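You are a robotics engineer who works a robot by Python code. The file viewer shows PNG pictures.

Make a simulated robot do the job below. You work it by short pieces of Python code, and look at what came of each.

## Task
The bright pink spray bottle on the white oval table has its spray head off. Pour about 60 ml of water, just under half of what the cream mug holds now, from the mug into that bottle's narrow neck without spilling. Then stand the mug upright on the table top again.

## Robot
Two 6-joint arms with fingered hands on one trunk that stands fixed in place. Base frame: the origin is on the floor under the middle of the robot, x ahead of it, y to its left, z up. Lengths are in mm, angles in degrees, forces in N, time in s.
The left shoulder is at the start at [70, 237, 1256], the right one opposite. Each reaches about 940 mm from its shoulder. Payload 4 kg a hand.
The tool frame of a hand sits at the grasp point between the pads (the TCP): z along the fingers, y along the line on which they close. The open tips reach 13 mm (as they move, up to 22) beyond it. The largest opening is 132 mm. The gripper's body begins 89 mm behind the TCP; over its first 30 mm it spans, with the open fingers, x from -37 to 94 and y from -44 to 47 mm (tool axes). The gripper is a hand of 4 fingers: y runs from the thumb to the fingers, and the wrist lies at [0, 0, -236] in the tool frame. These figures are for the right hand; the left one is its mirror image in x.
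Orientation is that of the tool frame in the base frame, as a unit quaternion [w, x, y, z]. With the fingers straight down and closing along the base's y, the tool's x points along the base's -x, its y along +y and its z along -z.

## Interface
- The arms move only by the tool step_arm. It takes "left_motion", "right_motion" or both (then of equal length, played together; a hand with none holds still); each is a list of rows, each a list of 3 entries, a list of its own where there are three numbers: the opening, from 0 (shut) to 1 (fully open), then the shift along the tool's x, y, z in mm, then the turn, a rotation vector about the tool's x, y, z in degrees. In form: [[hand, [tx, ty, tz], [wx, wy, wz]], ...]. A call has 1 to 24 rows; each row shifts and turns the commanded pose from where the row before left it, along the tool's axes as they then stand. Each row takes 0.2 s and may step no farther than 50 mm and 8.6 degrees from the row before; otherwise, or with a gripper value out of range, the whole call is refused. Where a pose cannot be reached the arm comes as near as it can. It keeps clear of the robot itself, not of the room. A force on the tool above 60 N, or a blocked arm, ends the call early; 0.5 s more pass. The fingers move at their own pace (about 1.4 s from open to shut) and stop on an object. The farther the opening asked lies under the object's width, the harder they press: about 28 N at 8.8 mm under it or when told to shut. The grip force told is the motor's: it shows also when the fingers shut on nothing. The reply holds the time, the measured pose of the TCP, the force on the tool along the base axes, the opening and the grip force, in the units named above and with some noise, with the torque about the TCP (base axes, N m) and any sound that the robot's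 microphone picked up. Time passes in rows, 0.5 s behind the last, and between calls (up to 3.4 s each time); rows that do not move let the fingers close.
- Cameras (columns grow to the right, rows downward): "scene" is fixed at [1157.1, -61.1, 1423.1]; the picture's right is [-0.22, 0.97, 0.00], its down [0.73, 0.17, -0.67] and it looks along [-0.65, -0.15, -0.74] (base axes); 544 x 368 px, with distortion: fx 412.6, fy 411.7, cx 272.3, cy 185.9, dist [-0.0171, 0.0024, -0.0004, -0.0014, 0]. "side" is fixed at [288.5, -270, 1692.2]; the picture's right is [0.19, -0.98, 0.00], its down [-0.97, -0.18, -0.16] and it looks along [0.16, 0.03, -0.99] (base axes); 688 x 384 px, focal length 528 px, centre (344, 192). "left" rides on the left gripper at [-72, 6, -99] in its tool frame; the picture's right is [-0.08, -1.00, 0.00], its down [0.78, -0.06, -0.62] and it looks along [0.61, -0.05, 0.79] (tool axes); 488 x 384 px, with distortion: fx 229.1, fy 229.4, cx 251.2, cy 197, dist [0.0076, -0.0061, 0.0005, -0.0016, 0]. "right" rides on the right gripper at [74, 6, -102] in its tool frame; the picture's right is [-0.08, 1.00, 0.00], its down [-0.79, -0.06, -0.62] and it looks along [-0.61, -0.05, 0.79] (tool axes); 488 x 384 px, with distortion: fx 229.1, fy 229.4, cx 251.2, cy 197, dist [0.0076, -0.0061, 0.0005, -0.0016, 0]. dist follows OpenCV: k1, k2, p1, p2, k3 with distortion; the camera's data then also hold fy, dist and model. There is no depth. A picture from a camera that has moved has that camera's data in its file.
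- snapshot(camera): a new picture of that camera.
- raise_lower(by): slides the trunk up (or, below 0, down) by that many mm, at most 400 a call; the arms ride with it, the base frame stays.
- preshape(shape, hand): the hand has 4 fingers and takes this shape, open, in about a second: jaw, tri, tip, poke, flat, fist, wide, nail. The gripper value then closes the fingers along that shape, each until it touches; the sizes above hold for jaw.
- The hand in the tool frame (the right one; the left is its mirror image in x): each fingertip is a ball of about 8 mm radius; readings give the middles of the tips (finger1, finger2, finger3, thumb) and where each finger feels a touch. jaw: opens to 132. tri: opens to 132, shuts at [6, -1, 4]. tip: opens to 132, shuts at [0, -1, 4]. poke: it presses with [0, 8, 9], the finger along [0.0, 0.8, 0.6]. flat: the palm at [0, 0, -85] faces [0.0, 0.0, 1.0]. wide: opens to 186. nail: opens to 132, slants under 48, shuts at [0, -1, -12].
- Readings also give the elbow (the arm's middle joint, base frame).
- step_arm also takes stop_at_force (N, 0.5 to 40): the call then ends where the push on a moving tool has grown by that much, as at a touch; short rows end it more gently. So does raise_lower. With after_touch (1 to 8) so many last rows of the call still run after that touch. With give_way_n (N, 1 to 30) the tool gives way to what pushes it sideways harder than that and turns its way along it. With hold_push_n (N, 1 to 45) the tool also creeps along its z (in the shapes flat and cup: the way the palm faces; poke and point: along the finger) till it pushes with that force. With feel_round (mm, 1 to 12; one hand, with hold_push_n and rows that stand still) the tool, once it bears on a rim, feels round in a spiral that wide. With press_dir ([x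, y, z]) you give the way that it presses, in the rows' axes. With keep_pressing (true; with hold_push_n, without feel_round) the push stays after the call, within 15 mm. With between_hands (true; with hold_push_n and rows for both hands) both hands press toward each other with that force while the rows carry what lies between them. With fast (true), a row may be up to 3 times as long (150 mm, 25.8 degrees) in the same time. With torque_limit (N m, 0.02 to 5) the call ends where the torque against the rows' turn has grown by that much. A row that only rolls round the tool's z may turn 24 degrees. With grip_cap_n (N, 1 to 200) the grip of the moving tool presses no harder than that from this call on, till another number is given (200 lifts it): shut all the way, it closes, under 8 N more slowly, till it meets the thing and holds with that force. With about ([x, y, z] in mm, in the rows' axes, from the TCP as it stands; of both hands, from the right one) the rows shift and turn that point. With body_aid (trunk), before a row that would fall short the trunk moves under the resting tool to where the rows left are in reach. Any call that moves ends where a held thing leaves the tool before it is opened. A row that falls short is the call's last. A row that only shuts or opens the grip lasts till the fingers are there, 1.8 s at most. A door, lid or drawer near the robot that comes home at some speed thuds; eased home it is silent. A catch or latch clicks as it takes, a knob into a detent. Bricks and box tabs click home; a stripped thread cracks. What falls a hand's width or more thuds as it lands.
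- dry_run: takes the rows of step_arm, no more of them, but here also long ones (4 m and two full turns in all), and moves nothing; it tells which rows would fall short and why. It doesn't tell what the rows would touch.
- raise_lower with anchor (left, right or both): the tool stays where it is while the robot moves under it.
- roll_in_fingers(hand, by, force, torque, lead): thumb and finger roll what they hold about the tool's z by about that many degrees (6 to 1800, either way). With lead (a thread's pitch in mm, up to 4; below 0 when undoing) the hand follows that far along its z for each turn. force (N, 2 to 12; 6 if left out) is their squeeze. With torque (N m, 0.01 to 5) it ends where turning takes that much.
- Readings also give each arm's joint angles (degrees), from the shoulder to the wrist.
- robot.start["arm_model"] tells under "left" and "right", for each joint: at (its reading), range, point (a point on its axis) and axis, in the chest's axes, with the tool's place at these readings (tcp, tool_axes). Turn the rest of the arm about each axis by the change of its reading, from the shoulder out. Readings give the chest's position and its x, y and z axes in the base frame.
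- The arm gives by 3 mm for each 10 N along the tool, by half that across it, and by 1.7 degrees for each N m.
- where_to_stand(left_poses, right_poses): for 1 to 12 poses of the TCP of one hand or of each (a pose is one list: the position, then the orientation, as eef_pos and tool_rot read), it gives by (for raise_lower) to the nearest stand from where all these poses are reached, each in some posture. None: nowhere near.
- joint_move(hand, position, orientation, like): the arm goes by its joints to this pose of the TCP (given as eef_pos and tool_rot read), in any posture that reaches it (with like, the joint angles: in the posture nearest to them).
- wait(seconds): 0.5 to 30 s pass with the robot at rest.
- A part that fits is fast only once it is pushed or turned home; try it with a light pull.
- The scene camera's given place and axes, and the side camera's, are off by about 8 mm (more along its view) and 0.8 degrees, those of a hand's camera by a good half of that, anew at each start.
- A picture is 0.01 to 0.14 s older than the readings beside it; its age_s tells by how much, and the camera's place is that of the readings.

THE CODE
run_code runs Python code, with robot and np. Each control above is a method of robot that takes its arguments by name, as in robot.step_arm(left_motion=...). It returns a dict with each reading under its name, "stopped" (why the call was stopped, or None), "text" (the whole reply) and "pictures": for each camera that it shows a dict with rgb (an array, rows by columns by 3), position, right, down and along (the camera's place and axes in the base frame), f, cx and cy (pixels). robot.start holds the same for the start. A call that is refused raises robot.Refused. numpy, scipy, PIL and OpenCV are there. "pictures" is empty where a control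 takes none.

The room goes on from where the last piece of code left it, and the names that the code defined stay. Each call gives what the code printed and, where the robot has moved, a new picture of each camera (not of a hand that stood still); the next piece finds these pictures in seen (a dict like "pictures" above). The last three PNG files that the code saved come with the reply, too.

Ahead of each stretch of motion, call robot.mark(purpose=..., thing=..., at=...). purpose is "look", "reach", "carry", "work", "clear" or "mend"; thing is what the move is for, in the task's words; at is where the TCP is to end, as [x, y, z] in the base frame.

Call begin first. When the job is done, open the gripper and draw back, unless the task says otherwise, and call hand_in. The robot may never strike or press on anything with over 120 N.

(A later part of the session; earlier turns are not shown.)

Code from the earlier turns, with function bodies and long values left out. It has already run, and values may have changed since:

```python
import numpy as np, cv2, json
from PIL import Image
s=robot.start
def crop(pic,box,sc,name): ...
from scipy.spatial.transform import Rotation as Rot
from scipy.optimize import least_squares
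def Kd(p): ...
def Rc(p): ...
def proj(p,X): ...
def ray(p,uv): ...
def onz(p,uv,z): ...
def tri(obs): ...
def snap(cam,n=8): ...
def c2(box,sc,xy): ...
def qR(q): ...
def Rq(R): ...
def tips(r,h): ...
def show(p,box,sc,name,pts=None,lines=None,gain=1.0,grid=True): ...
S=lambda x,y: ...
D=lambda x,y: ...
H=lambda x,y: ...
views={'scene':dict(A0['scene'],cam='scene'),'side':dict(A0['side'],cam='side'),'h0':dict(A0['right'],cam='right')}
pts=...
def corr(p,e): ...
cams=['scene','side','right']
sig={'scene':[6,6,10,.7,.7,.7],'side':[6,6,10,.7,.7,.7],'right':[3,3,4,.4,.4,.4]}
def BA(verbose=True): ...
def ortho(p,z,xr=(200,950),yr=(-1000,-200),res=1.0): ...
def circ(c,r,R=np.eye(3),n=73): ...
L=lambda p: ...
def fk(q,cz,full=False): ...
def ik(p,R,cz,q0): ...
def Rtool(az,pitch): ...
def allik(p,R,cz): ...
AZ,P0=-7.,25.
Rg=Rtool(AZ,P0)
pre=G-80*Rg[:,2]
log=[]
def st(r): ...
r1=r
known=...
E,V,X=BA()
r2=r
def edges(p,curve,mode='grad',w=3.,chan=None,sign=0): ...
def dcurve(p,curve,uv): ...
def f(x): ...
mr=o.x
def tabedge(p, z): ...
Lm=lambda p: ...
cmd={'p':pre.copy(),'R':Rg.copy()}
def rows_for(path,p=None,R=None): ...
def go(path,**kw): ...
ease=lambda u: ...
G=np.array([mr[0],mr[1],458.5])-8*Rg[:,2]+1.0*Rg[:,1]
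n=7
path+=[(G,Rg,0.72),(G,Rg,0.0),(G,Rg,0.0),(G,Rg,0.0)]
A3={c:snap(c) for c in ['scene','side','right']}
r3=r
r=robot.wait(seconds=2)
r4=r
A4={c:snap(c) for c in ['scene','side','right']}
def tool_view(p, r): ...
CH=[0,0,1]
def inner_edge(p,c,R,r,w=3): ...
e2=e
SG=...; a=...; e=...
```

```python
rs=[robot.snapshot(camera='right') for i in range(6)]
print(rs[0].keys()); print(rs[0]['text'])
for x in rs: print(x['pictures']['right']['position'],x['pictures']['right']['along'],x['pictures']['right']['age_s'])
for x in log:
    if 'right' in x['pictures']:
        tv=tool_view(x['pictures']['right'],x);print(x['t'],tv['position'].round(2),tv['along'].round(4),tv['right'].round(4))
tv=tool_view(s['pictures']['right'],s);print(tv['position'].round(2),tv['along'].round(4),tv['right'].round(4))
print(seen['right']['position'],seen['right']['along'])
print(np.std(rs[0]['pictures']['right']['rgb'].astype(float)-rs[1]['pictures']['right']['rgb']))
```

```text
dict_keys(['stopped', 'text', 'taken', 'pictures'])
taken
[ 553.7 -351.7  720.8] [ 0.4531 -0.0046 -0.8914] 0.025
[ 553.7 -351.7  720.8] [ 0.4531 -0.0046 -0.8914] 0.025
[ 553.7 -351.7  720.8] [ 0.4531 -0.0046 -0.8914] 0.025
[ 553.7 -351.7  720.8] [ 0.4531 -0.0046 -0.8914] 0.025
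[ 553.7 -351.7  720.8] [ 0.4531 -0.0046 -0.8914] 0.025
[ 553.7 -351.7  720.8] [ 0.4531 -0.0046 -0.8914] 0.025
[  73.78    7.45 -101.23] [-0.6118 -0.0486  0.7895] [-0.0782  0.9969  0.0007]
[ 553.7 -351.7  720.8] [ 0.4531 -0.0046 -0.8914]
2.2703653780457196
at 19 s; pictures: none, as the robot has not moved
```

```python
HV={'h0':s,'h1':r1,'h2':r2,'h3':r3,'h4':r4}
RAW={k:dict(views[k]) for k in HV}
def orth(R):
    U,_,Vt=np.linalg.svd(R);return U@Vt
def handeye():
    tvs=[tool_view(RAW[k],HV[k]) for k in HV]
    return np.mean([t['position'] for t in tvs],0),orth(np.mean([Rc(t) for t in tvs],0))
he_p,he_R=handeye()
def toolpose(raw,r):
    R1=qR(r['right_tool_rot']);p1=np.array(r['right_eef_pos'])
    R2=orth(Rc(raw)).T@he_R; R=orth(R1+R2)
    p2=raw['position']-R@he_p
    return (p1+p2)/2,R
def mkview(raw,p,R):
    q=dict(raw);q['position']=p+R@he_p;q['right'],q['down'],q['along']=he_R@R.T;return q
TP={}
for k in HV:
    TP[k]=toolpose(RAW[k],HV[k]);views[k]=mkview(RAW[k],*TP[k]);print(k,TP[k][0].round(1))
TC=mkview(RAW['h4'],np.zeros(3),np.eye(3))   # camera in the tool frame
SG=-1
# first guess for held mug
def mugR(a,b): return Rm0@Rot.from_rotvec(np.radians([a,b,0])).as_matrix()
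Rm0=Rg.T@Rot.from_euler('z',AZ,degrees=True).as_matrix()   # mug axes (fwd,left,up) in the tool frame
c0=Rg.T@(np.array([619.5,-352.3,505])-G)
tc=corr(TC,E['right'])
def fit_held(img,x0,rad,tc,w=4):
    p=dict(tc,rgb=img);x=np.array(x0,float)
    for it,ww in enumerate((w,2,1.5)):
        e,a=edges(p,circ(x[:3],rad,mugR(*x[3:5]),n=121)[:-1],'grad',w=ww,chan=[0,0,1],sign=-1);e=e[a>0.8]
        o=least_squares(lambda x:dcurve(p,circ(x[:3],rad,mugR(*x[3:5]),n=1441),e),x,loss='soft_l1',f_scale=.3,diff_step=None,x_scale=1);x=o.x
    return x,e,o.fun.std()
x3,e3,sd=fit_held(RAW['h3']['rgb'],list(c0)+[0,0],37.6,tc);print('h3',x3.round(2),sd)
x4,e4,sd=fit_held(RAW['h4']['rgb'],x3,37.6,tc);print('h4',x4.round(2),sd)
def mugl(x,rin=37.6):
    R=mugR(*x[3:5]);return [circ(x[:3],rin,R),circ(x[:3]-R[:,2]*93,37,R),circ(x[:3]-R[:,2]*59,36.5,R)]
show(dict(tc,rgb=RAW['h4']['rgb']),(120,45,370,280),5,'a.png',e4,lines=[proj(tc,c) for c in mugl(x4)],gain=1.5)
p4,R4=TP['h4']
W=[p4+c@R4.T for c in mugl(x4,38.8)]
a=show(dict(V['scene'],rgb=A4['scene']['rgb']),(165,190,235,260),10,None,lines=[proj(V['scene'],c) for c in W[:2]],gain=1.3)
b=show(dict(V['side'],rgb=A4['side']['rgb']),(370,80,440,150),10,None,lines=[proj(V['side'],c) for c in W[:2]],gain=1.3)
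Image.fromarray(np.hstack([a,b])).save('b.png')
```

```text
h0 [ 354.6 -427.8  776.9]
h1 [ 547.6 -343.3  795.6]
h2 [ 547.2 -342.9  497. ]
h3 [ 613.2 -353.   461.6]
h4 [ 614.1 -353.5  612.3]
h3 [ 41.81  -2.02 -13.23   0.04  -0.36] 0.08419691510468284
h4 [ 42.53  -2.6  -14.32  -0.29  -0.77] 0.6040413633271313
at 19 s; pictures: a.png, b.png
```

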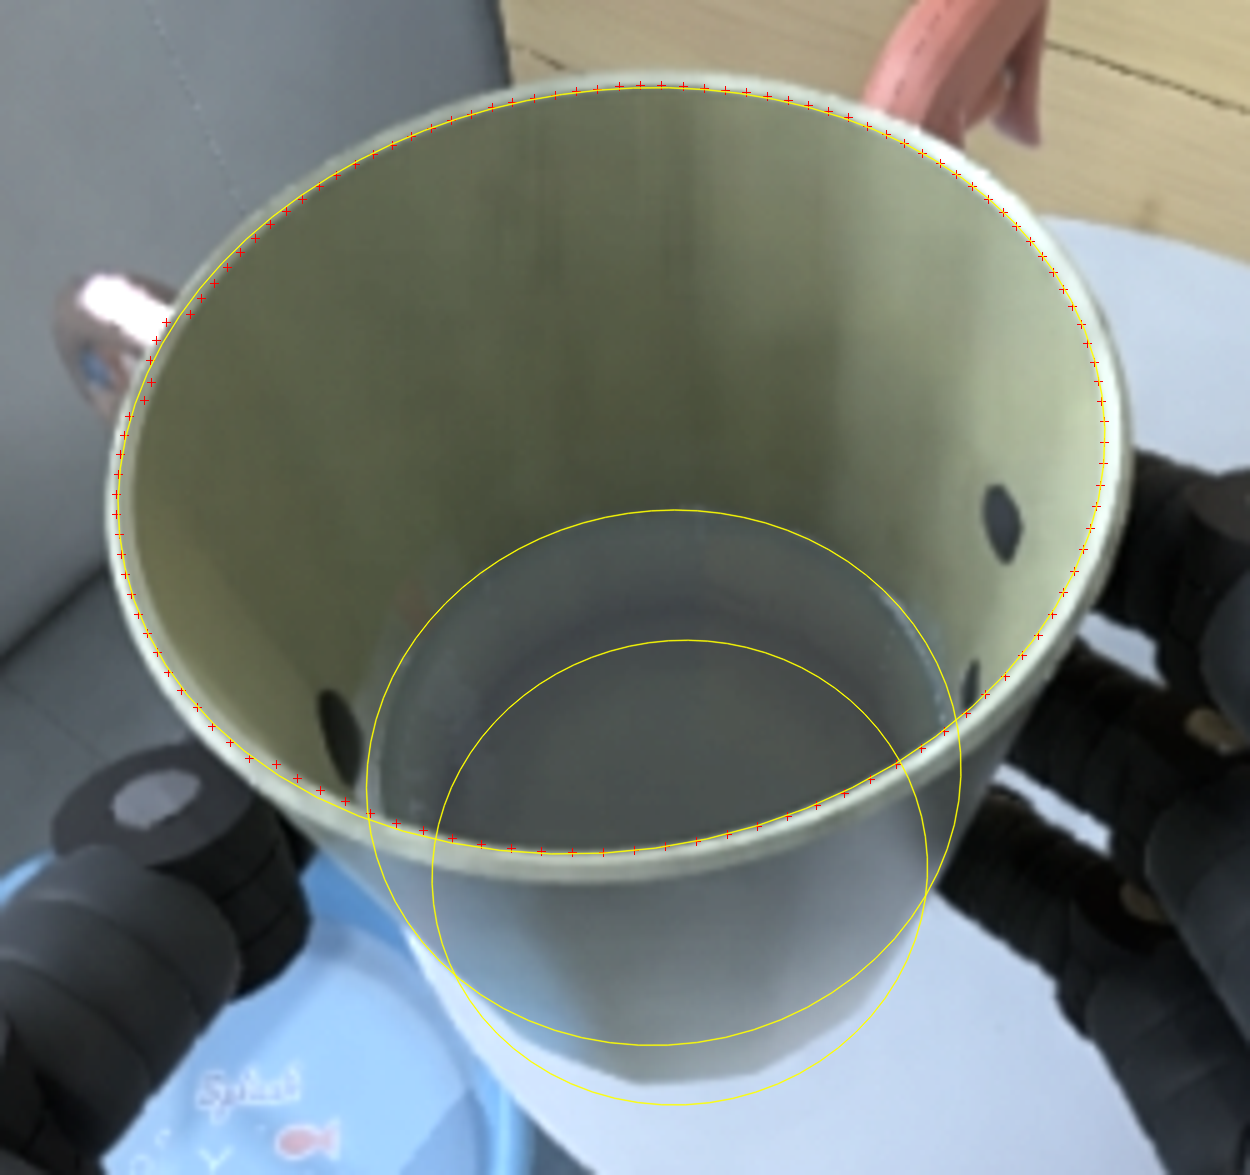

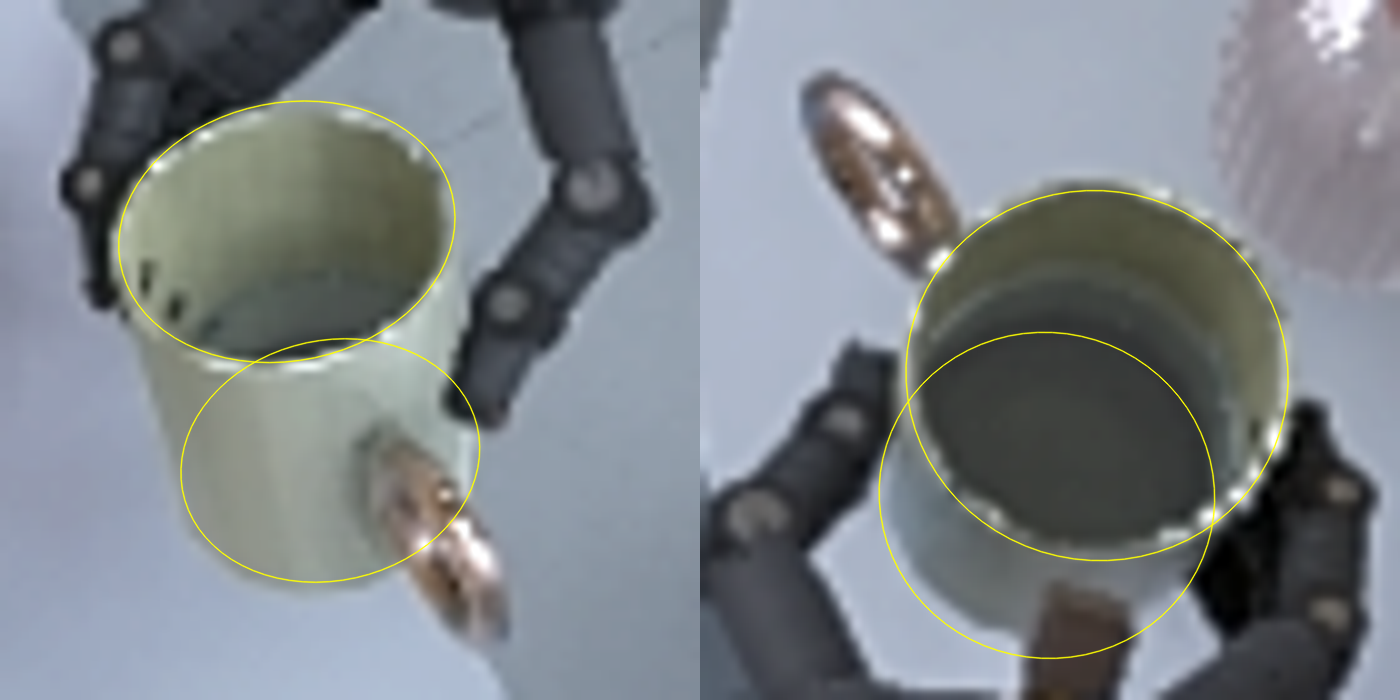

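```python
def fit_held(img,x0,rad,tc,ws=(5,4,2,1.2)):
    p=dict(tc,rgb=img);x=np.array(x0,float)
    for it,ww in enumerate(ws):
        e,a=edges(p,circ(x[:3],rad-(1.0 if ww>3 else 0),mugR(*x[3:5]),n=121)[:-1],'grad',w=ww*.6 if ww>3 else ww,chan=[0,0,1],sign=-1);e=e[a>0.8]
        o=least_squares(lambda x:dcurve(p,circ(x[:3],rad,mugR(*x[3:5]),n=1441),e),x,loss='soft_l1',f_scale=.3);x=o.x
    return x,e[np.abs(o.fun)<.5],o.fun.std()
x4,e4,sd=fit_held(RAW['h4']['rgb'],x3,37.6,tc);print('h4',x4.round(2),sd,len(e4))
# generic joint fit -------------------------------------------------
def circd(p,c,R,r,uv):
    # signed pixel distance of points from a projected circle
    K,d=Kd(p);n=cv2.undistortPoints(uv.reshape(-1,1,2).astype(float),K,d).reshape(-1,2)
    Hm=Rc(p)@np.stack([R[:,0]*r,R[:,1]*r,c-p['position']],1);Hi=np.linalg.inv(Hm);C=Hi.T@np.diag([1,1,-1.])@Hi
    h=np.c_[n,np.ones(len(n))];g=h@C;return (g*h).sum(1)/(2*np.linalg.norm(g[:,:2],axis=1))*p['f']
def ridge(p,c,R,r,w=1.5):
    e,a=edges(p,circ(c,r,R,n=61)[:-1],'ridge',w=w);return e[a>np.percentile(a,35)]
def inner(p,c,R,r,w=1.5):
    e,a=edges(p,circ(c,r,R,n=61)[:-1],'grad',w=w,chan=[0,0,1],sign=-1);return e[a>np.percentile(a,20)]
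V={k:corr(v,E[v['cam']]) for k,v in views.items()}
obsS={k:inner(V[k],mr[:3],np.eye(3),37.3) for k in ['h0','h1','side','scene']};obsS['h2']=e2
cW=p4+R4@x4[:3]+[1.5,0,0];RW=R4@mugR(*x4[3:5])
held={'h4':dict(e=e4,x=x4,fix={k:inner(dict(V[k],rgb=A4[k]['rgb']),cW,RW,37.3) for k in ['scene','side']}),'h3':dict(e=e3,x=x3,fix={})}
neckobs={}
def JBA(verbose=True):
    names=[n for n in pts if n!='mug']; hv=list(HV); hk=list(held)
    x0=np.concatenate([E[c] for c in cams]+[np.zeros(6*len(hv))]+[X[n] if n in X else tri([(V[v],uv) for v,uv in pts[n].items()])[0] for n in names]+[mr[:3],[37.6,0.3,9.5]]+[held[k]['x'] for k in hk])
    def unpack(x):
        i=0;EE={c:x[6*j:6*j+6] for j,c in enumerate(cams)};i=18
        dp={k:x[i+6*j:i+6*j+6] for j,k in enumerate(hv)};i+=6*len(hv)
        XX={n:x[i+3*j:i+3*j+3] for j,n in enumerate(names)};i+=3*len(names)
        ms=x[i:i+3];rin,bias,rn=x[i+3:i+6];i+=6
        hx={k:x[i+5*j:i+5*j+5] for j,k in enumerate(hk)}
        tp={k:(TP[k][0]+dp[k][:3],Rot.from_rotvec(np.radians(dp[k][3:])).as_matrix()@TP[k][1]) for k in hv}
        VV={k:corr(mkview(RAW[k],*tp[k]),EE['right']) for k in hv}
        for k in ['scene','side']: VV[k]=corr(views[k],EE[k])
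        return EE,dp,XX,ms,rin,bias,rn,hx,tp,VV
    def f(x):
        EE,dp,XX,ms,rin,bias,rn,hx,tp,VV=unpack(x);tc=corr(TC,EE['right'])
        r=[EE[c]/sig[c] for c in cams]+[dp[k]/[.4,.4,.4,.1,.1,.1] for k in hv]+[[(bias-.2)/.3,(rn-9.5)/2]]
        for n in names:
            for v,uv in pts[n].items():
                if n=='neck' and v in neckobs: continue
                r.append((proj(VV[v],XX[n])[0]-uv)/(0.5 if n in('neck','cl1','cl2','cl3','cl4','tube') else 0.8))
        for v,Xk,uv,sg in known: r.append((proj(VV[v],Xk)[0]-uv)/sg)
        for k,e in obsS.items(): r.append((circd(VV[k],ms,np.eye(3),rin,e)+bias)/(0.3*np.sqrt(len(e)/6)))
        for k,e in neckobs.items(): r.append((circd(VV[k],XX['neck'],np.eye(3),rn,e)+bias)/(0.3*np.sqrt(len(e)/6)))
        for k in hk:
            h=hx[k];Rm=mugR(*h[3:5]);e=held[k]['e'];r.append((circd(tc,h[:3],Rm,rin,e)+bias)/(0.2*np.sqrt(len(e)/10)))
            c=tp[k][0]+tp[k][1]@h[:3]
            for v,e in held[k]['fix'].items(): r.append((circd(VV[v],c,tp[k][1]@Rm,rin,e)+bias)/(0.3*np.sqrt(len(e)/6)))
            if k=='h3': r.append([(c[2]-ms[2])/.4])
        return np.concatenate(r)
    o=least_squares(f,x0,loss='soft_l1',f_scale=2);C=np.sqrt(np.diag(np.linalg.inv(o.jac.T@o.jac)))
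    out=unpack(o.x);sd=unpack(C)
    if verbose:
        for c in cams: print(c,out[0][c].round(2),sd[0][c].round(2))
        print('neck',out[2]['neck'].round(1),sd[2]['neck'].round(1),'rn',round(out[6],2),'mug',out[3].round(1),sd[3].round(1),'rin',round(out[4],2),round(sd[4],2),'bias',round(out[5],2),'cost',round(o.cost,1),len(o.fun))
        for k in hk: print(k,out[7][k].round(2),sd[7][k].round(2))
    return out
E,dp,X_,ms,rin,bias,rn,hx,tp,V=JBA();X.update(X_)
tc=corr(TC,E['right']);x4=hx['h4']
show(dict(tc,rgb=RAW['h4']['rgb']),(120,45,370,280),5,'a.png',proj(tc,r4['right_touch']),lines=[proj(tc,c) for c in mugl(x4,rin)],gain=1.5)
W=[tp['h4'][0]+c@tp['h4'][1].T for c in mugl(x4,rin+1)]
a=show(dict(V['scene'],rgb=A4['scene']['rgb']),(165,190,235,260),10,None,lines=[proj(V['scene'],c) for c in W[:2]],gain=1.3)
b=show(dict(V['side'],rgb=A4['side']['rgb']),(370,80,440,150),10,None,lines=[proj(V['side'],c) for c in W[:2]],gain=1.3)
Image.fromarray(np.hstack([a,b])).save('b.png')
```

```text
h4 [ 41.86  -2.12 -13.07  -0.07  -1.89] 0.08063305679667206 120
scene [-8.31  1.57 -3.98  0.54 -1.69 -0.08] [2.99 3.09 2.03 0.18 0.16 0.11]
side [ 6.06  6.76 -1.26  0.34 -0.2   0.06] [2.76 2.86 2.4  0.15 0.15 0.15]
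right [-1.94 -1.54 -2.57 -0.23  0.15  0.22] [0.69 0.69 0.97 0.11 0.11 0.18]
neck [ 486.  -576.7  554.6] [1.1 1.  1.8] rn 9.5 mug [ 621.9 -352.6  506.4] [0.7 0.5 0.9] rin 38.03 0.34 bias 0.42 cost 40.6 809
h4 [ 43.16  -2.63 -12.39  -0.13  -2.01] [0.72 0.54 0.79 0.17 0.17]
h3 [ 43.12  -2.52 -12.57  -0.02  -0.46] [0.72 0.55 0.79 0.17 0.17]
at 19 s; pictures: a.png, b.png
```

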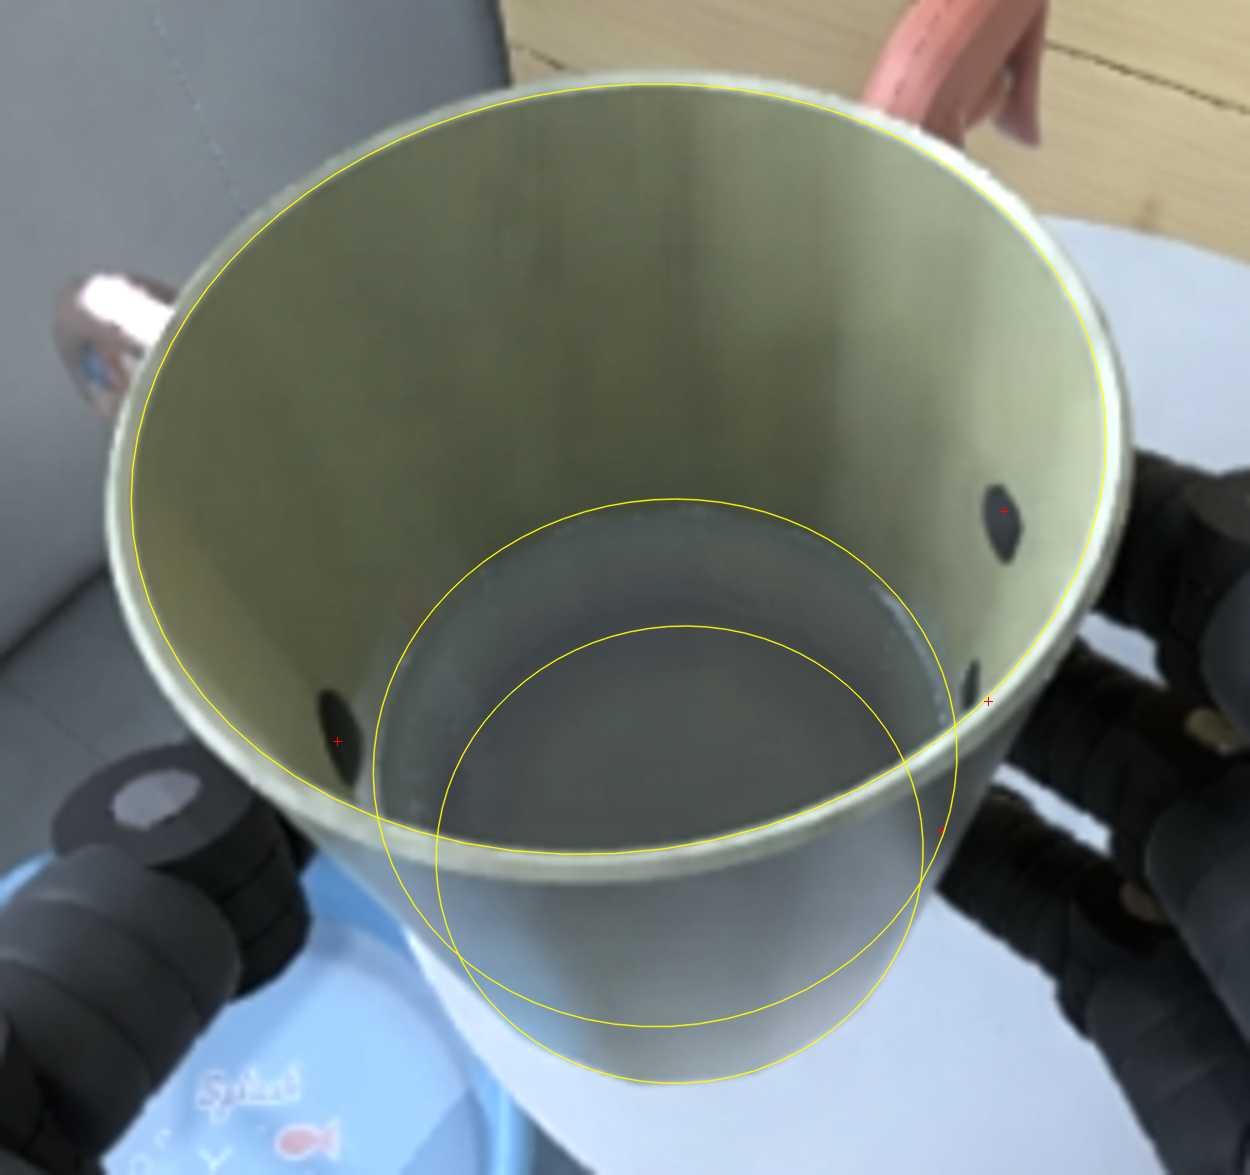

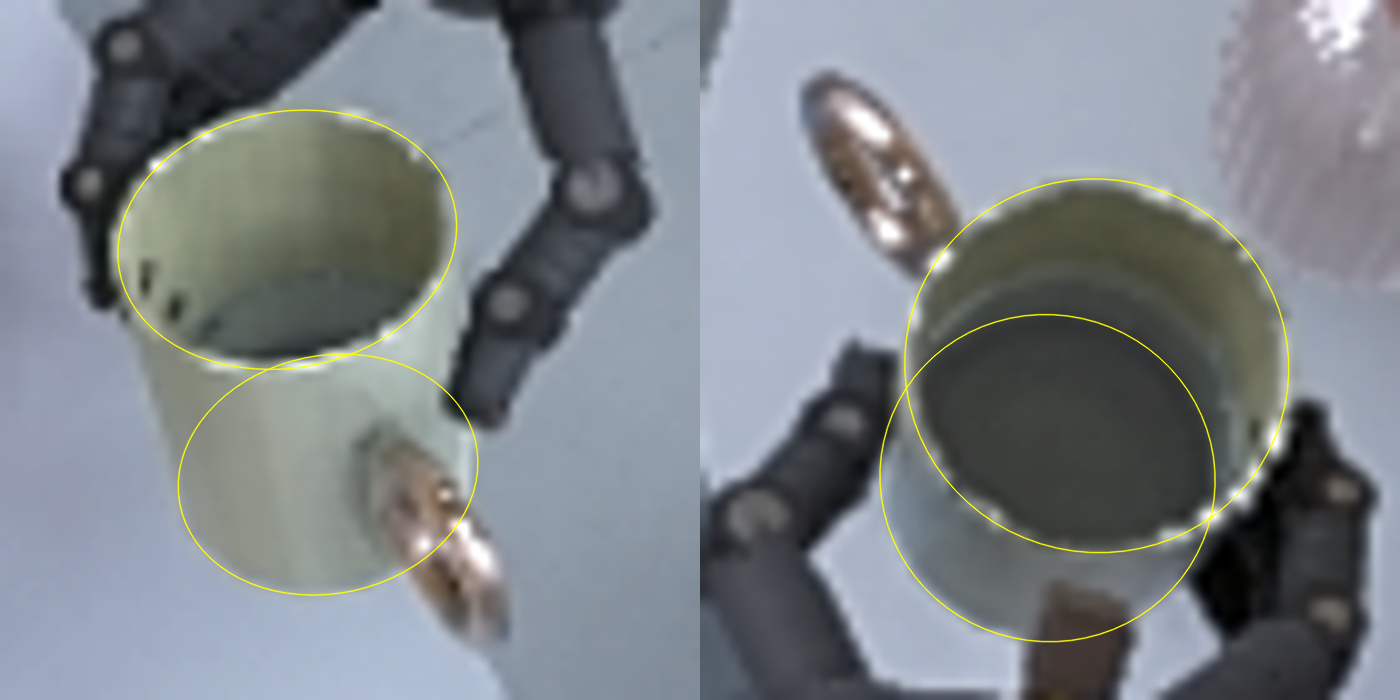

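```python
def stretch(img,lo,hi): return np.clip((img.astype(float)-lo)*255/(hi-lo),0,255).astype(np.uint8)
big=snap('right',24)
def wl(x,Rt,depth,r):
    R=mugR(*x[3:5]);return circ(x[:3]-R[:,2]*depth,r,Rt.T)
im3=dict(tc,rgb=stretch(RAW['h3']['rgb'],30,90));im4=dict(tc,rgb=stretch(big['rgb'],30,90))
a=show(im3,(185,135,325,225),9,None);b=show(im4,(185,135,325,225),9,None)
Image.fromarray(np.vstack([a,b])).save('a.png')
for k,im in [('h3',RAW['h3']['rgb']),('h4',big['rgb'])]:
    p=dict(tc,rgb=im);x=hx[k];Rt=tp[k][1]
    c=wl(x,Rt,60,35.7);sel=np.r_[54:72,0:17]
    e,a=edges(p,np.vstack([c[54:72],c[0:17]]),'grad',w=3,chan=[0,-1,1],sign=1)
    o=least_squares(lambda y:circd(p,x[:3]-mugR(*x[3:5])[:,2]*y[0],Rt.T,y[1],e),[60,35.7],loss='soft_l1',f_scale=.3);print(k,o.x,o.fun.std(),np.median(a))
a=show(im3,(185,135,325,225),9,None,lines=[proj(tc,wl(hx['h3'],tp['h3'][1],60,35.7)),proj(tc,circ(hx['h3'][:3]-mugR(*hx['h3'][3:5])[:,2]*91,34,mugR(*hx['h3'][3:5])))])
b=show(im4,(185,135,325,225),9,None,e,lines=[proj(tc,wl(x4,tp['h4'][1],60,35.7)),proj(tc,circ(x4[:3]-mugR(*x4[3:5])[:,2]*91,34,mugR(*x4[3:5])))])
Image.fromarray(np.vstack([a,b])).save('b.png')
```

```text
h3 [60.56920177 36.47173531] 0.4303839023669305 0.31889347595515777
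h4 [60.81717054 37.08497612] 0.509663058234541 0.24544890865845972
at 19 s; pictures: a.png, b.png
```

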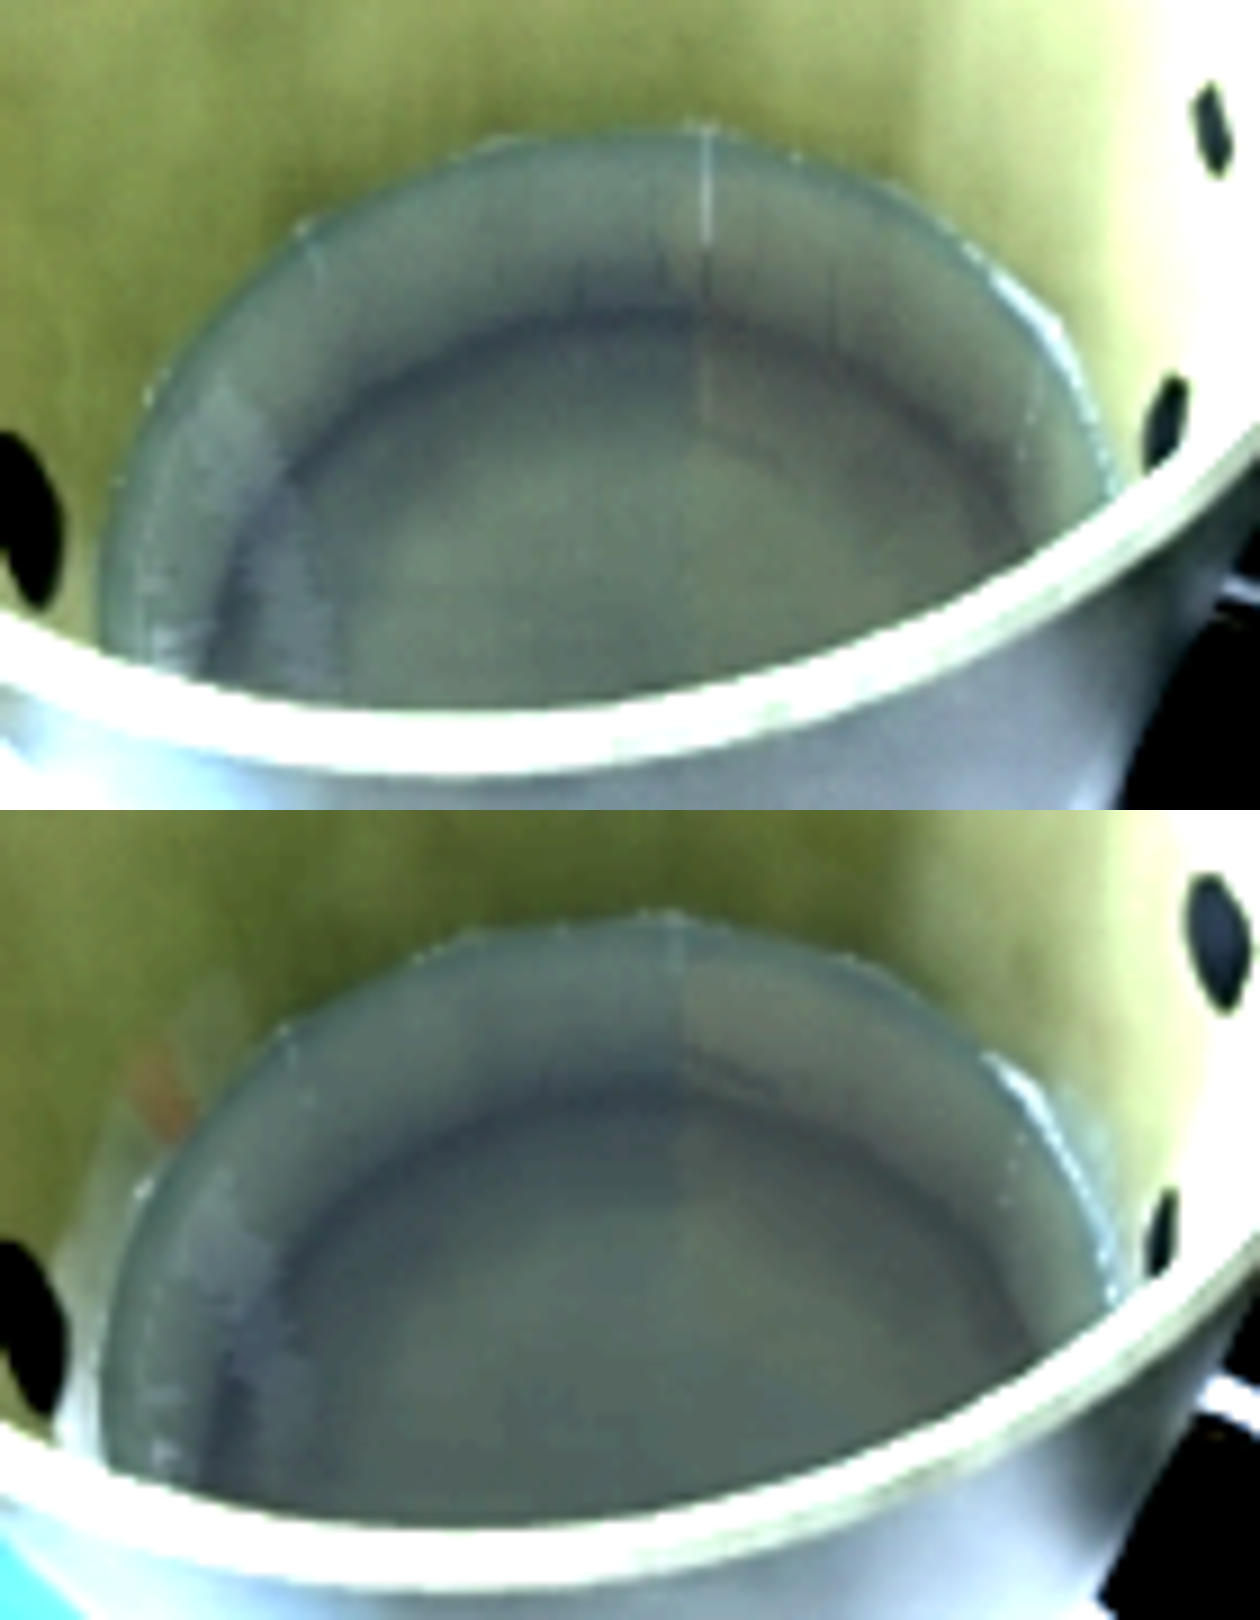

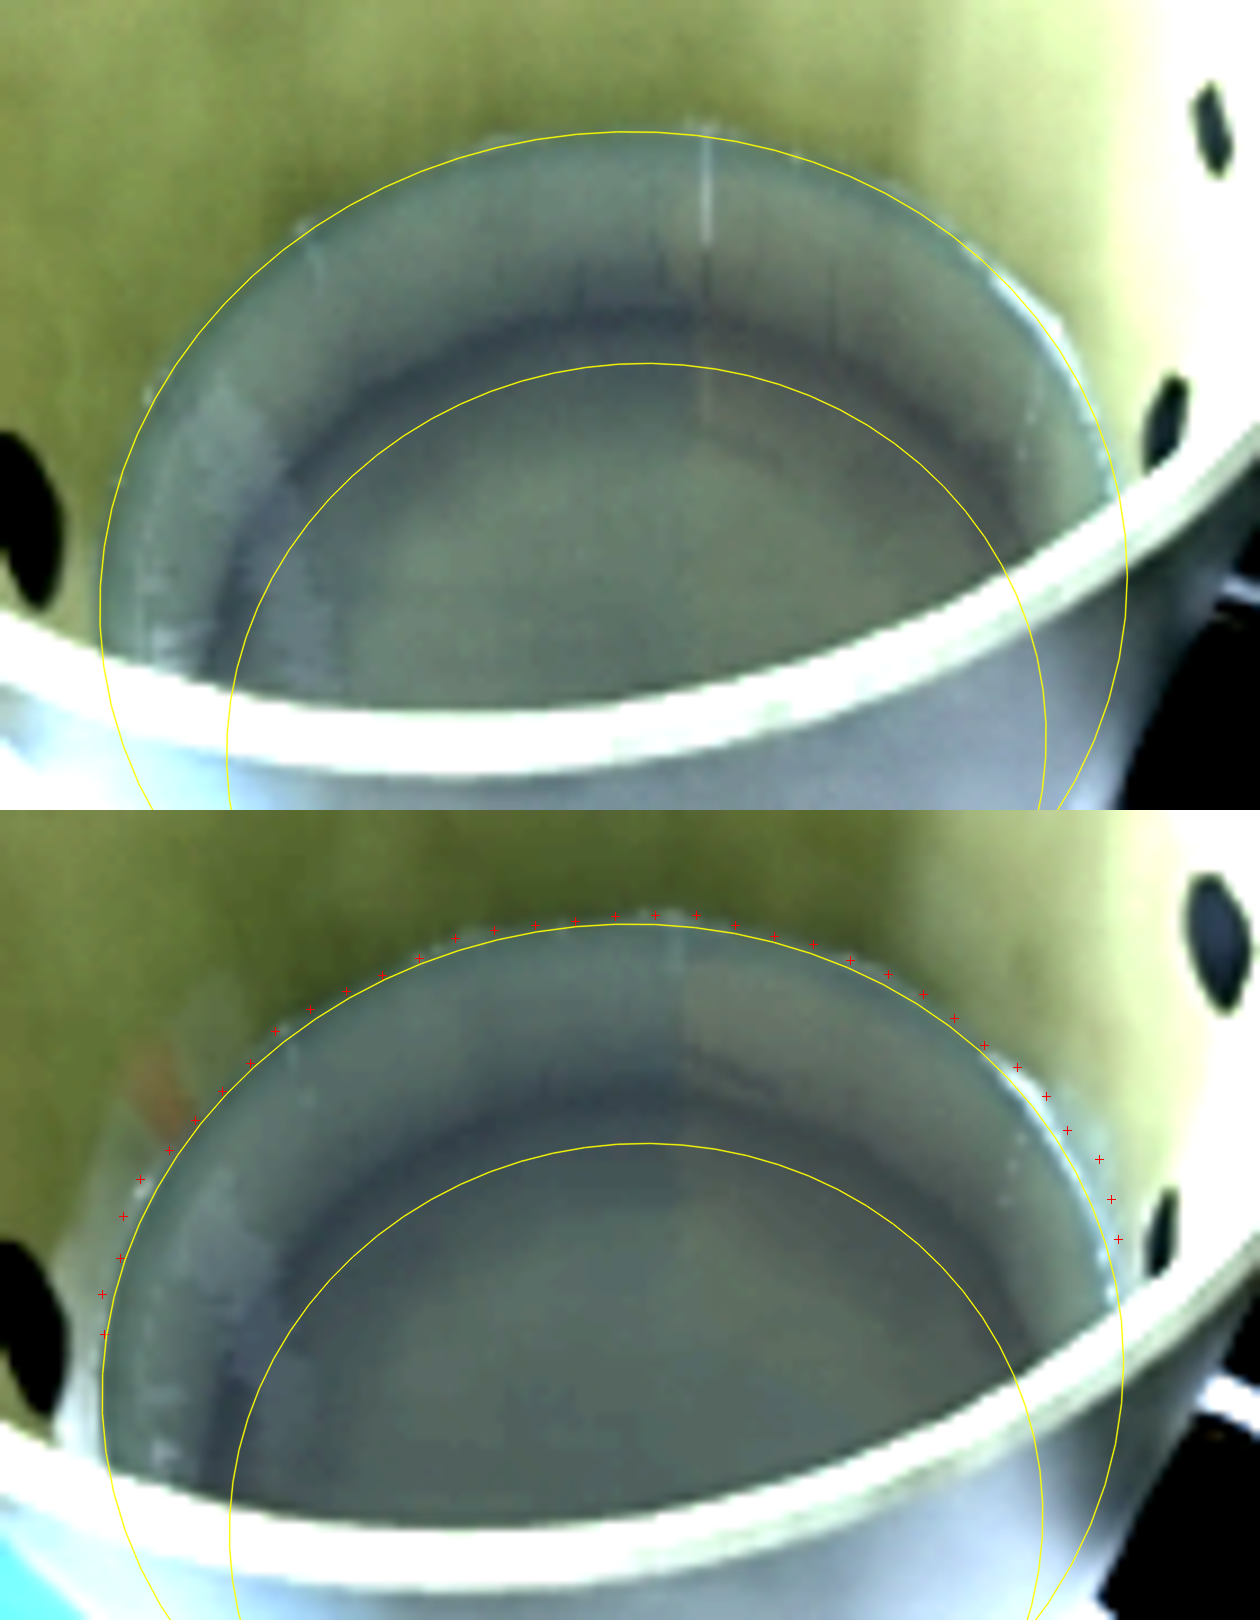

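```python
def seg(r,a):
    # area of the disc part with x>a
    a=np.clip(a,-r,r);return r*r*np.arccos(a/r)-a*np.sqrt(r*r-a*a)
def vol(tilt,head=0.,Hh=93.5,r0=38.,k=2/60):
    d=np.linspace(0,Hh,400);r=r0-k*d;t=np.radians(max(tilt,1e-3))
    # height over lip of point (x,-d): -(x-r0) sin t - d cos t < head
    a=r0-(head+d*np.cos(t))/np.sin(t);return np.trapezoid(seg(r,a),d)/1000
def vup(depth,Hh=93.5,r0=38.,k=2/60):
    d=np.linspace(depth,Hh,200);return np.trapezoid(np.pi*(r0-k*d)**2,d)/1000
print('V0',vup(60),vup(60,91),vup(60,95))
for t in range(50,80,2): print(t,round(vol(t),1),round(vol(t,1),1),round(vol(t,2),1),'|',round(vup(60,91)-vol(t,0,91),1),round(vup(60)-vol(t),1),round(vup(60,95)-vol(t,0,95),1))
nk=X['neck']
prof=[(0,11.5),(12,12.5),(20,22),(35,33),(55,41),(80,44.5),(105,42),(130,33),(146,24)]
def bl(p): return [proj(p,circ(nk-[0,0,d],r)) for d,r in prof]
a=show(dict(V['scene'],rgb=A4['scene']['rgb']),(115,170,170,235),12,None,lines=bl(V['scene']),gain=1.2)
b=show(dict(V['side'],rgb=A4['side']['rgb']),(457,180,512,245),12,None,lines=bl(V['side']),gain=1.2)
c=show(V['h0'],(155,125,215,190),12,None,lines=bl(V['h0']),gain=1.2)
Image.fromarray(np.hstack([a,b,c])).save('a.png')
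a=show(dict(V['scene'],rgb=A4['scene']['rgb']),(126,174,148,196),28,None,lines=[proj(V['scene'],circ(nk,9.5))],gain=1.2)
b=show(dict(V['side'],rgb=A4['side']['rgb']),(483,197,505,219),28,None,lines=[proj(V['side'],circ(nk,9.5))],gain=1.2)
c=show(V['h0'],(160,170,182,192),28,None,lines=[proj(V['h0'],circ(nk,9.5))],gain=1.2)
Image.fromarray(np.hstack([a,b,c])).save('b.png')
```

```text
V0 132.20834857912843 122.62840564265939 137.93438952371682
50 196.6 203.1 209.6 | -64.3 -64.3 -64.3
52 183.1 189.9 196.6 | -50.9 -50.9 -50.9
54 168.8 175.7 182.6 | -37.0 -36.6 -36.5
56 154.5 161.3 168.2 | -23.2 -22.2 -21.8
58 140.3 147.0 153.9 | -9.6 -8.1 -7.3
60 126.5 133.1 139.8 | 3.5 5.7 6.9
62 113.1 119.6 126.1 | 16.2 19.1 20.7
64 100.3 106.5 112.9 | 28.3 31.9 33.9
66 88.1 94.0 100.2 | 39.9 44.1 46.6
68 76.4 82.1 88.0 | 50.9 55.8 58.7
70 65.3 70.8 76.5 | 61.4 66.9 70.2
72 54.8 60.0 65.5 | 71.2 77.4 81.0
74 45.0 49.9 55.1 | 80.4 87.2 91.2
76 35.9 40.5 45.3 | 89.0 96.4 100.7
78 27.4 31.7 36.2 | 96.9 104.8 109.4
at 19 s; pictures: b.png
```

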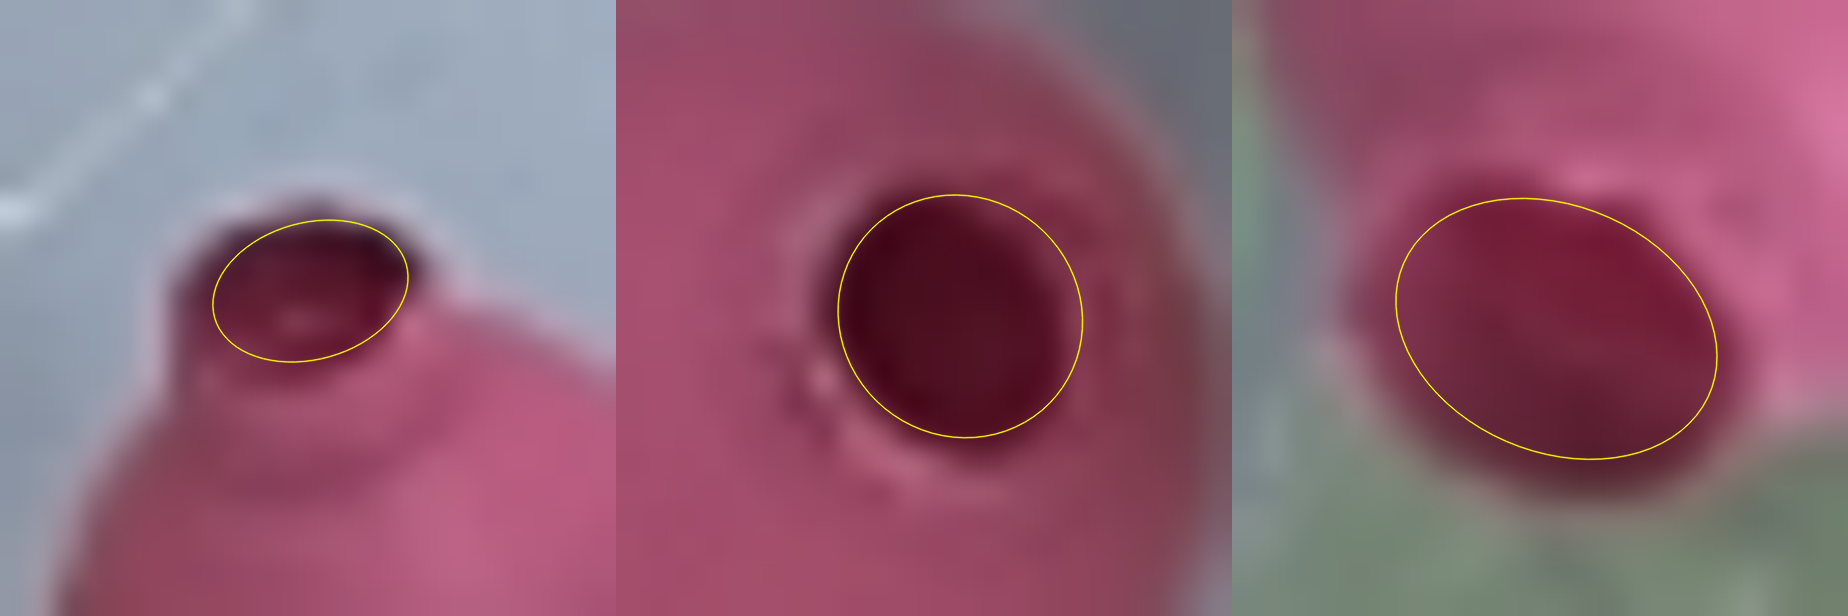

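```python
xm=x4.copy()
def mug_pose(az,tilt): return Rot.from_euler('ZY',[az,tilt],degrees=True).as_matrix()
def tool_for(lip,az,tilt,x=None):
    x=xm if x is None else x
    Rm=mugR(*x[3:5]);R=mug_pose(az,tilt)@Rm.T;return np.array(lip)-R@(x[:3]+Rm[:,0]*rin),R
PAZ=-47.
pf=np.array([np.cos(np.radians(PAZ)),np.sin(np.radians(PAZ)),0]);pl=np.array([-pf[1],pf[0],0]);UP=np.array([0,0,1.])
def lipat(f,h,l=0): return X['neck']+f*pf+l*pl+h*UP
from scipy.spatial.transform import Slerp
def interp(p0,R0_,p1,R1_,n,o=0.,e=ease):
    sl=Slerp([0,1],Rot.from_matrix([R0_,R1_]));return [(p0+(p1-p0)*e((i+1)/n),sl(e((i+1)/n)).as_matrix(),o) for i in range(n)]
def mugpts(p,R,x=None):
    x=xm if x is None else x
    Rm=mugR(*x[3:5]);P=[circ(x[:3]-Rm[:,2]*d,40.3-d*.03,Rm,n=91) for d in np.r_[np.arange(-0.3,30,1.5),np.arange(30,98,6),98]]
    hd=np.cos(np.radians(47))*Rm[:,0]+np.sin(np.radians(47))*Rm[:,1]
    P.append(np.array([x[:3]+hd*rr-Rm[:,2]*d+k*np.cross(Rm[:,2],hd) for rr in (45,60,80,98) for d in (15,45,80) for k in (-9,9)]))
    return p+np.vstack(P)@R.T
def handpts(p,R):
    P=[[x,y,z] for x in (-35,35) for y,z in [(-55,13),(52,13),(-80,-45),(76,-45),(-50,-90),(50,-90),(-50,-140),(50,-140)]]+[[95,6,-100],[75,6,-85],[-66,0,-105],[-66,0,-150]]
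    return p+np.array(P,float)@R.T
profp=np.array([(0,12.3),(12,13),(20,23),(35,34),(55,42),(80,45.5),(105,43),(130,34),(146,25)])
dd=np.linspace(0,146,300);pc=np.c_[np.interp(dd,profp[:,0],profp[:,1]),-dd];pc=np.vstack([np.c_[np.linspace(0,12.3,20),np.zeros(20)],pc])
def clear_pink(P):
    q=np.c_[np.linalg.norm(P[:,:2]-X['neck'][:2],axis=1),P[:,2]-X['neck'][2]]
    ins=(q[:,1]<0)&(q[:,0]<np.interp(-q[:,1],profp[:,0],profp[:,1]))
    d=np.sqrt(((q[:,None]-pc[None])**2).sum(2)).min(1);return np.where(ins,-d,d).min()
others=[(645,-563,48,615),(588,-633,46,635),(537,-693,44,606),(765,-425,45,600)]
def clear_oth(P): return min(np.hypot(np.maximum(np.hypot(P[:,0]-x,P[:,1]-y)-r_,0),np.maximum(P[:,2]-z,0)).min() for x,y,r_,z in others)
def check(path,q0,cz,every=2):
    q=np.array(q0,float)
    for i,(p,R,o) in enumerate(path):
        q,e=ik(p,R,cz,q)
        if i%every==every-1 or i==len(path)-1:
            M=mugpts(p,R);Hh=handpts(p,R);el=fk(q,cz,True)[2][3]
            print(i,p.round(),q.round(),round(e,1),'pink',round(clear_pink(M),1),round(clear_pink(Hh)),'oth',round(clear_oth(np.vstack([M,Hh]))),'zmin',M[:,2].min().round(),'wall',round((el[0]+el[1]+612)/1.414))
    return q
p1,R1=tool_for(lipat(-32,30),PAZ,46)
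path=interp(cmd['p'],cmd['R'],p1,R1,20)
q=check(path,r4['right_joint angles'],1104.6)
pp=[tool_for(lipat(-4,h),PAZ,t)+(0,) for t,h in [(55,13),(59,12),(64,10.5),(70,9.5),(73,9)]]
check(pp,q,1104.6,1)
print('neck in hand cam',proj(tc,R1.T@(X['neck']-p1)),'lip',proj(tc,xm[:3]+mugR(*xm[3:5])[:,0]*rin))
print(robot.dry_run(right_motion=rows_for(path+pp[:1]+pp[3:4]))['text'])
a=show(dict(V['scene'],rgb=A4['scene']['rgb']),(115,170,170,235),9,None,lines=bl(V['scene']),gain=1.2)
b=show(dict(V['side'],rgb=A4['side']['rgb']),(457,180,512,245),9,None,lines=bl(V['side']),gain=1.2)
c=show(V['h0'],(155,125,215,190),9,None,lines=bl(V['h0']),gain=1.2)
Image.fromarray(np.hstack([a,b,c])).save('a.png')
```

```text
1 [ 609. -357.  611.] [ -7.  15.   0.  95.  -4. -26. 112.] 0.0 pink 187.5 151 oth 79 zmin 557.0 wall 242
3 [ 594. -369.  609.] [ -8.  16.   0.  98.  -5. -32. 116.] 0.0 pink 169.7 140 oth 88 zmin 553.0 wall 230
5 [ 572. -386.  607.] [-10.  19.   0. 102.  -3. -40. 121.] 0.0 pink 144.4 127 oth 83 zmin 547.0 wall 212
7 [ 546. -407.  603.] [-11.  23.   0. 105.  -0. -49. 127.] 0.0 pink 116.2 107 oth 81 zmin 539.0 wall 191
9 [ 517. -430.  600.] [-13.  28.   0. 107.   4. -58. 133.] 0.0 pink 89.6 88 oth 76 zmin 533.0 wall 168
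11 [ 488. -453.  596.] [-14.  34.   0. 108.  11. -65. 139.] 0.0 pink 69.3 66 oth 80 zmin 527.0 wall 146
13 [ 461. -475.  593.] [-14.  39.   0. 108.  18. -71. 144.] 0.0 pink 54.7 53 oth 70 zmin 519.0 wall 127
15 [ 439. -492.  590.] [-15.  44.   0. 107.  25. -74. 148.] 0.0 pink 40.6 58 oth 72 zmin 511.0 wall 113
17 [ 424. -504.  588.] [-15.  47.   0. 106.  29. -76. 150.] 0.0 pink 34.5 69 oth 79 zmin 506.0 wall 105
19 [ 419. -508.  587.] [-16.  48.   0. 105.  31. -76. 151.] 0.0 pink 33.2 73 oth 83 zmin 504.0 wall 102
0 [ 439. -529.  580.] [ -6.  47.   0.  93.  40. -81. 140.] 0.0 pink 4.1 51 oth 64 zmin 493.0 wall 134
1 [ 439. -530.  584.] [ -3.  47.   0.  90.  44. -84. 138.] 0.0 pink 4.1 52 oth 66 zmin 495.0 wall 143
2 [ 441. -532.  588.] [  1.  46.   0.  86.  47. -89. 134.] 0.0 pink 3.9 52 oth 67 zmin 498.0 wall 156
3 [ 442. -533.  593.] [  6.  45.   0.  80.  50. -94. 130.] 0.0 pink 4.2 52 oth 56 zmin 503.0 wall 174
4 [ 443. -535.  595.] [  8.  45.   0.  77.  50. -97. 128.] 0.0 pink 4.2 52 oth 51 zmin 506.0 wall 185
neck in hand cam [[238.69807767   4.64366377]] lip [[240.04547469  61.75565007]]
every row is in reach
right fingertips at the last pose, as now bent (base frame): [[427.0, -578.0, 585.0], [412.0, -561.0, 588.0], [399.0, -542.0, 591.0], [475.0, -503.0, 589.0]]
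at 19 s; pictures: scene, side, a.png
```

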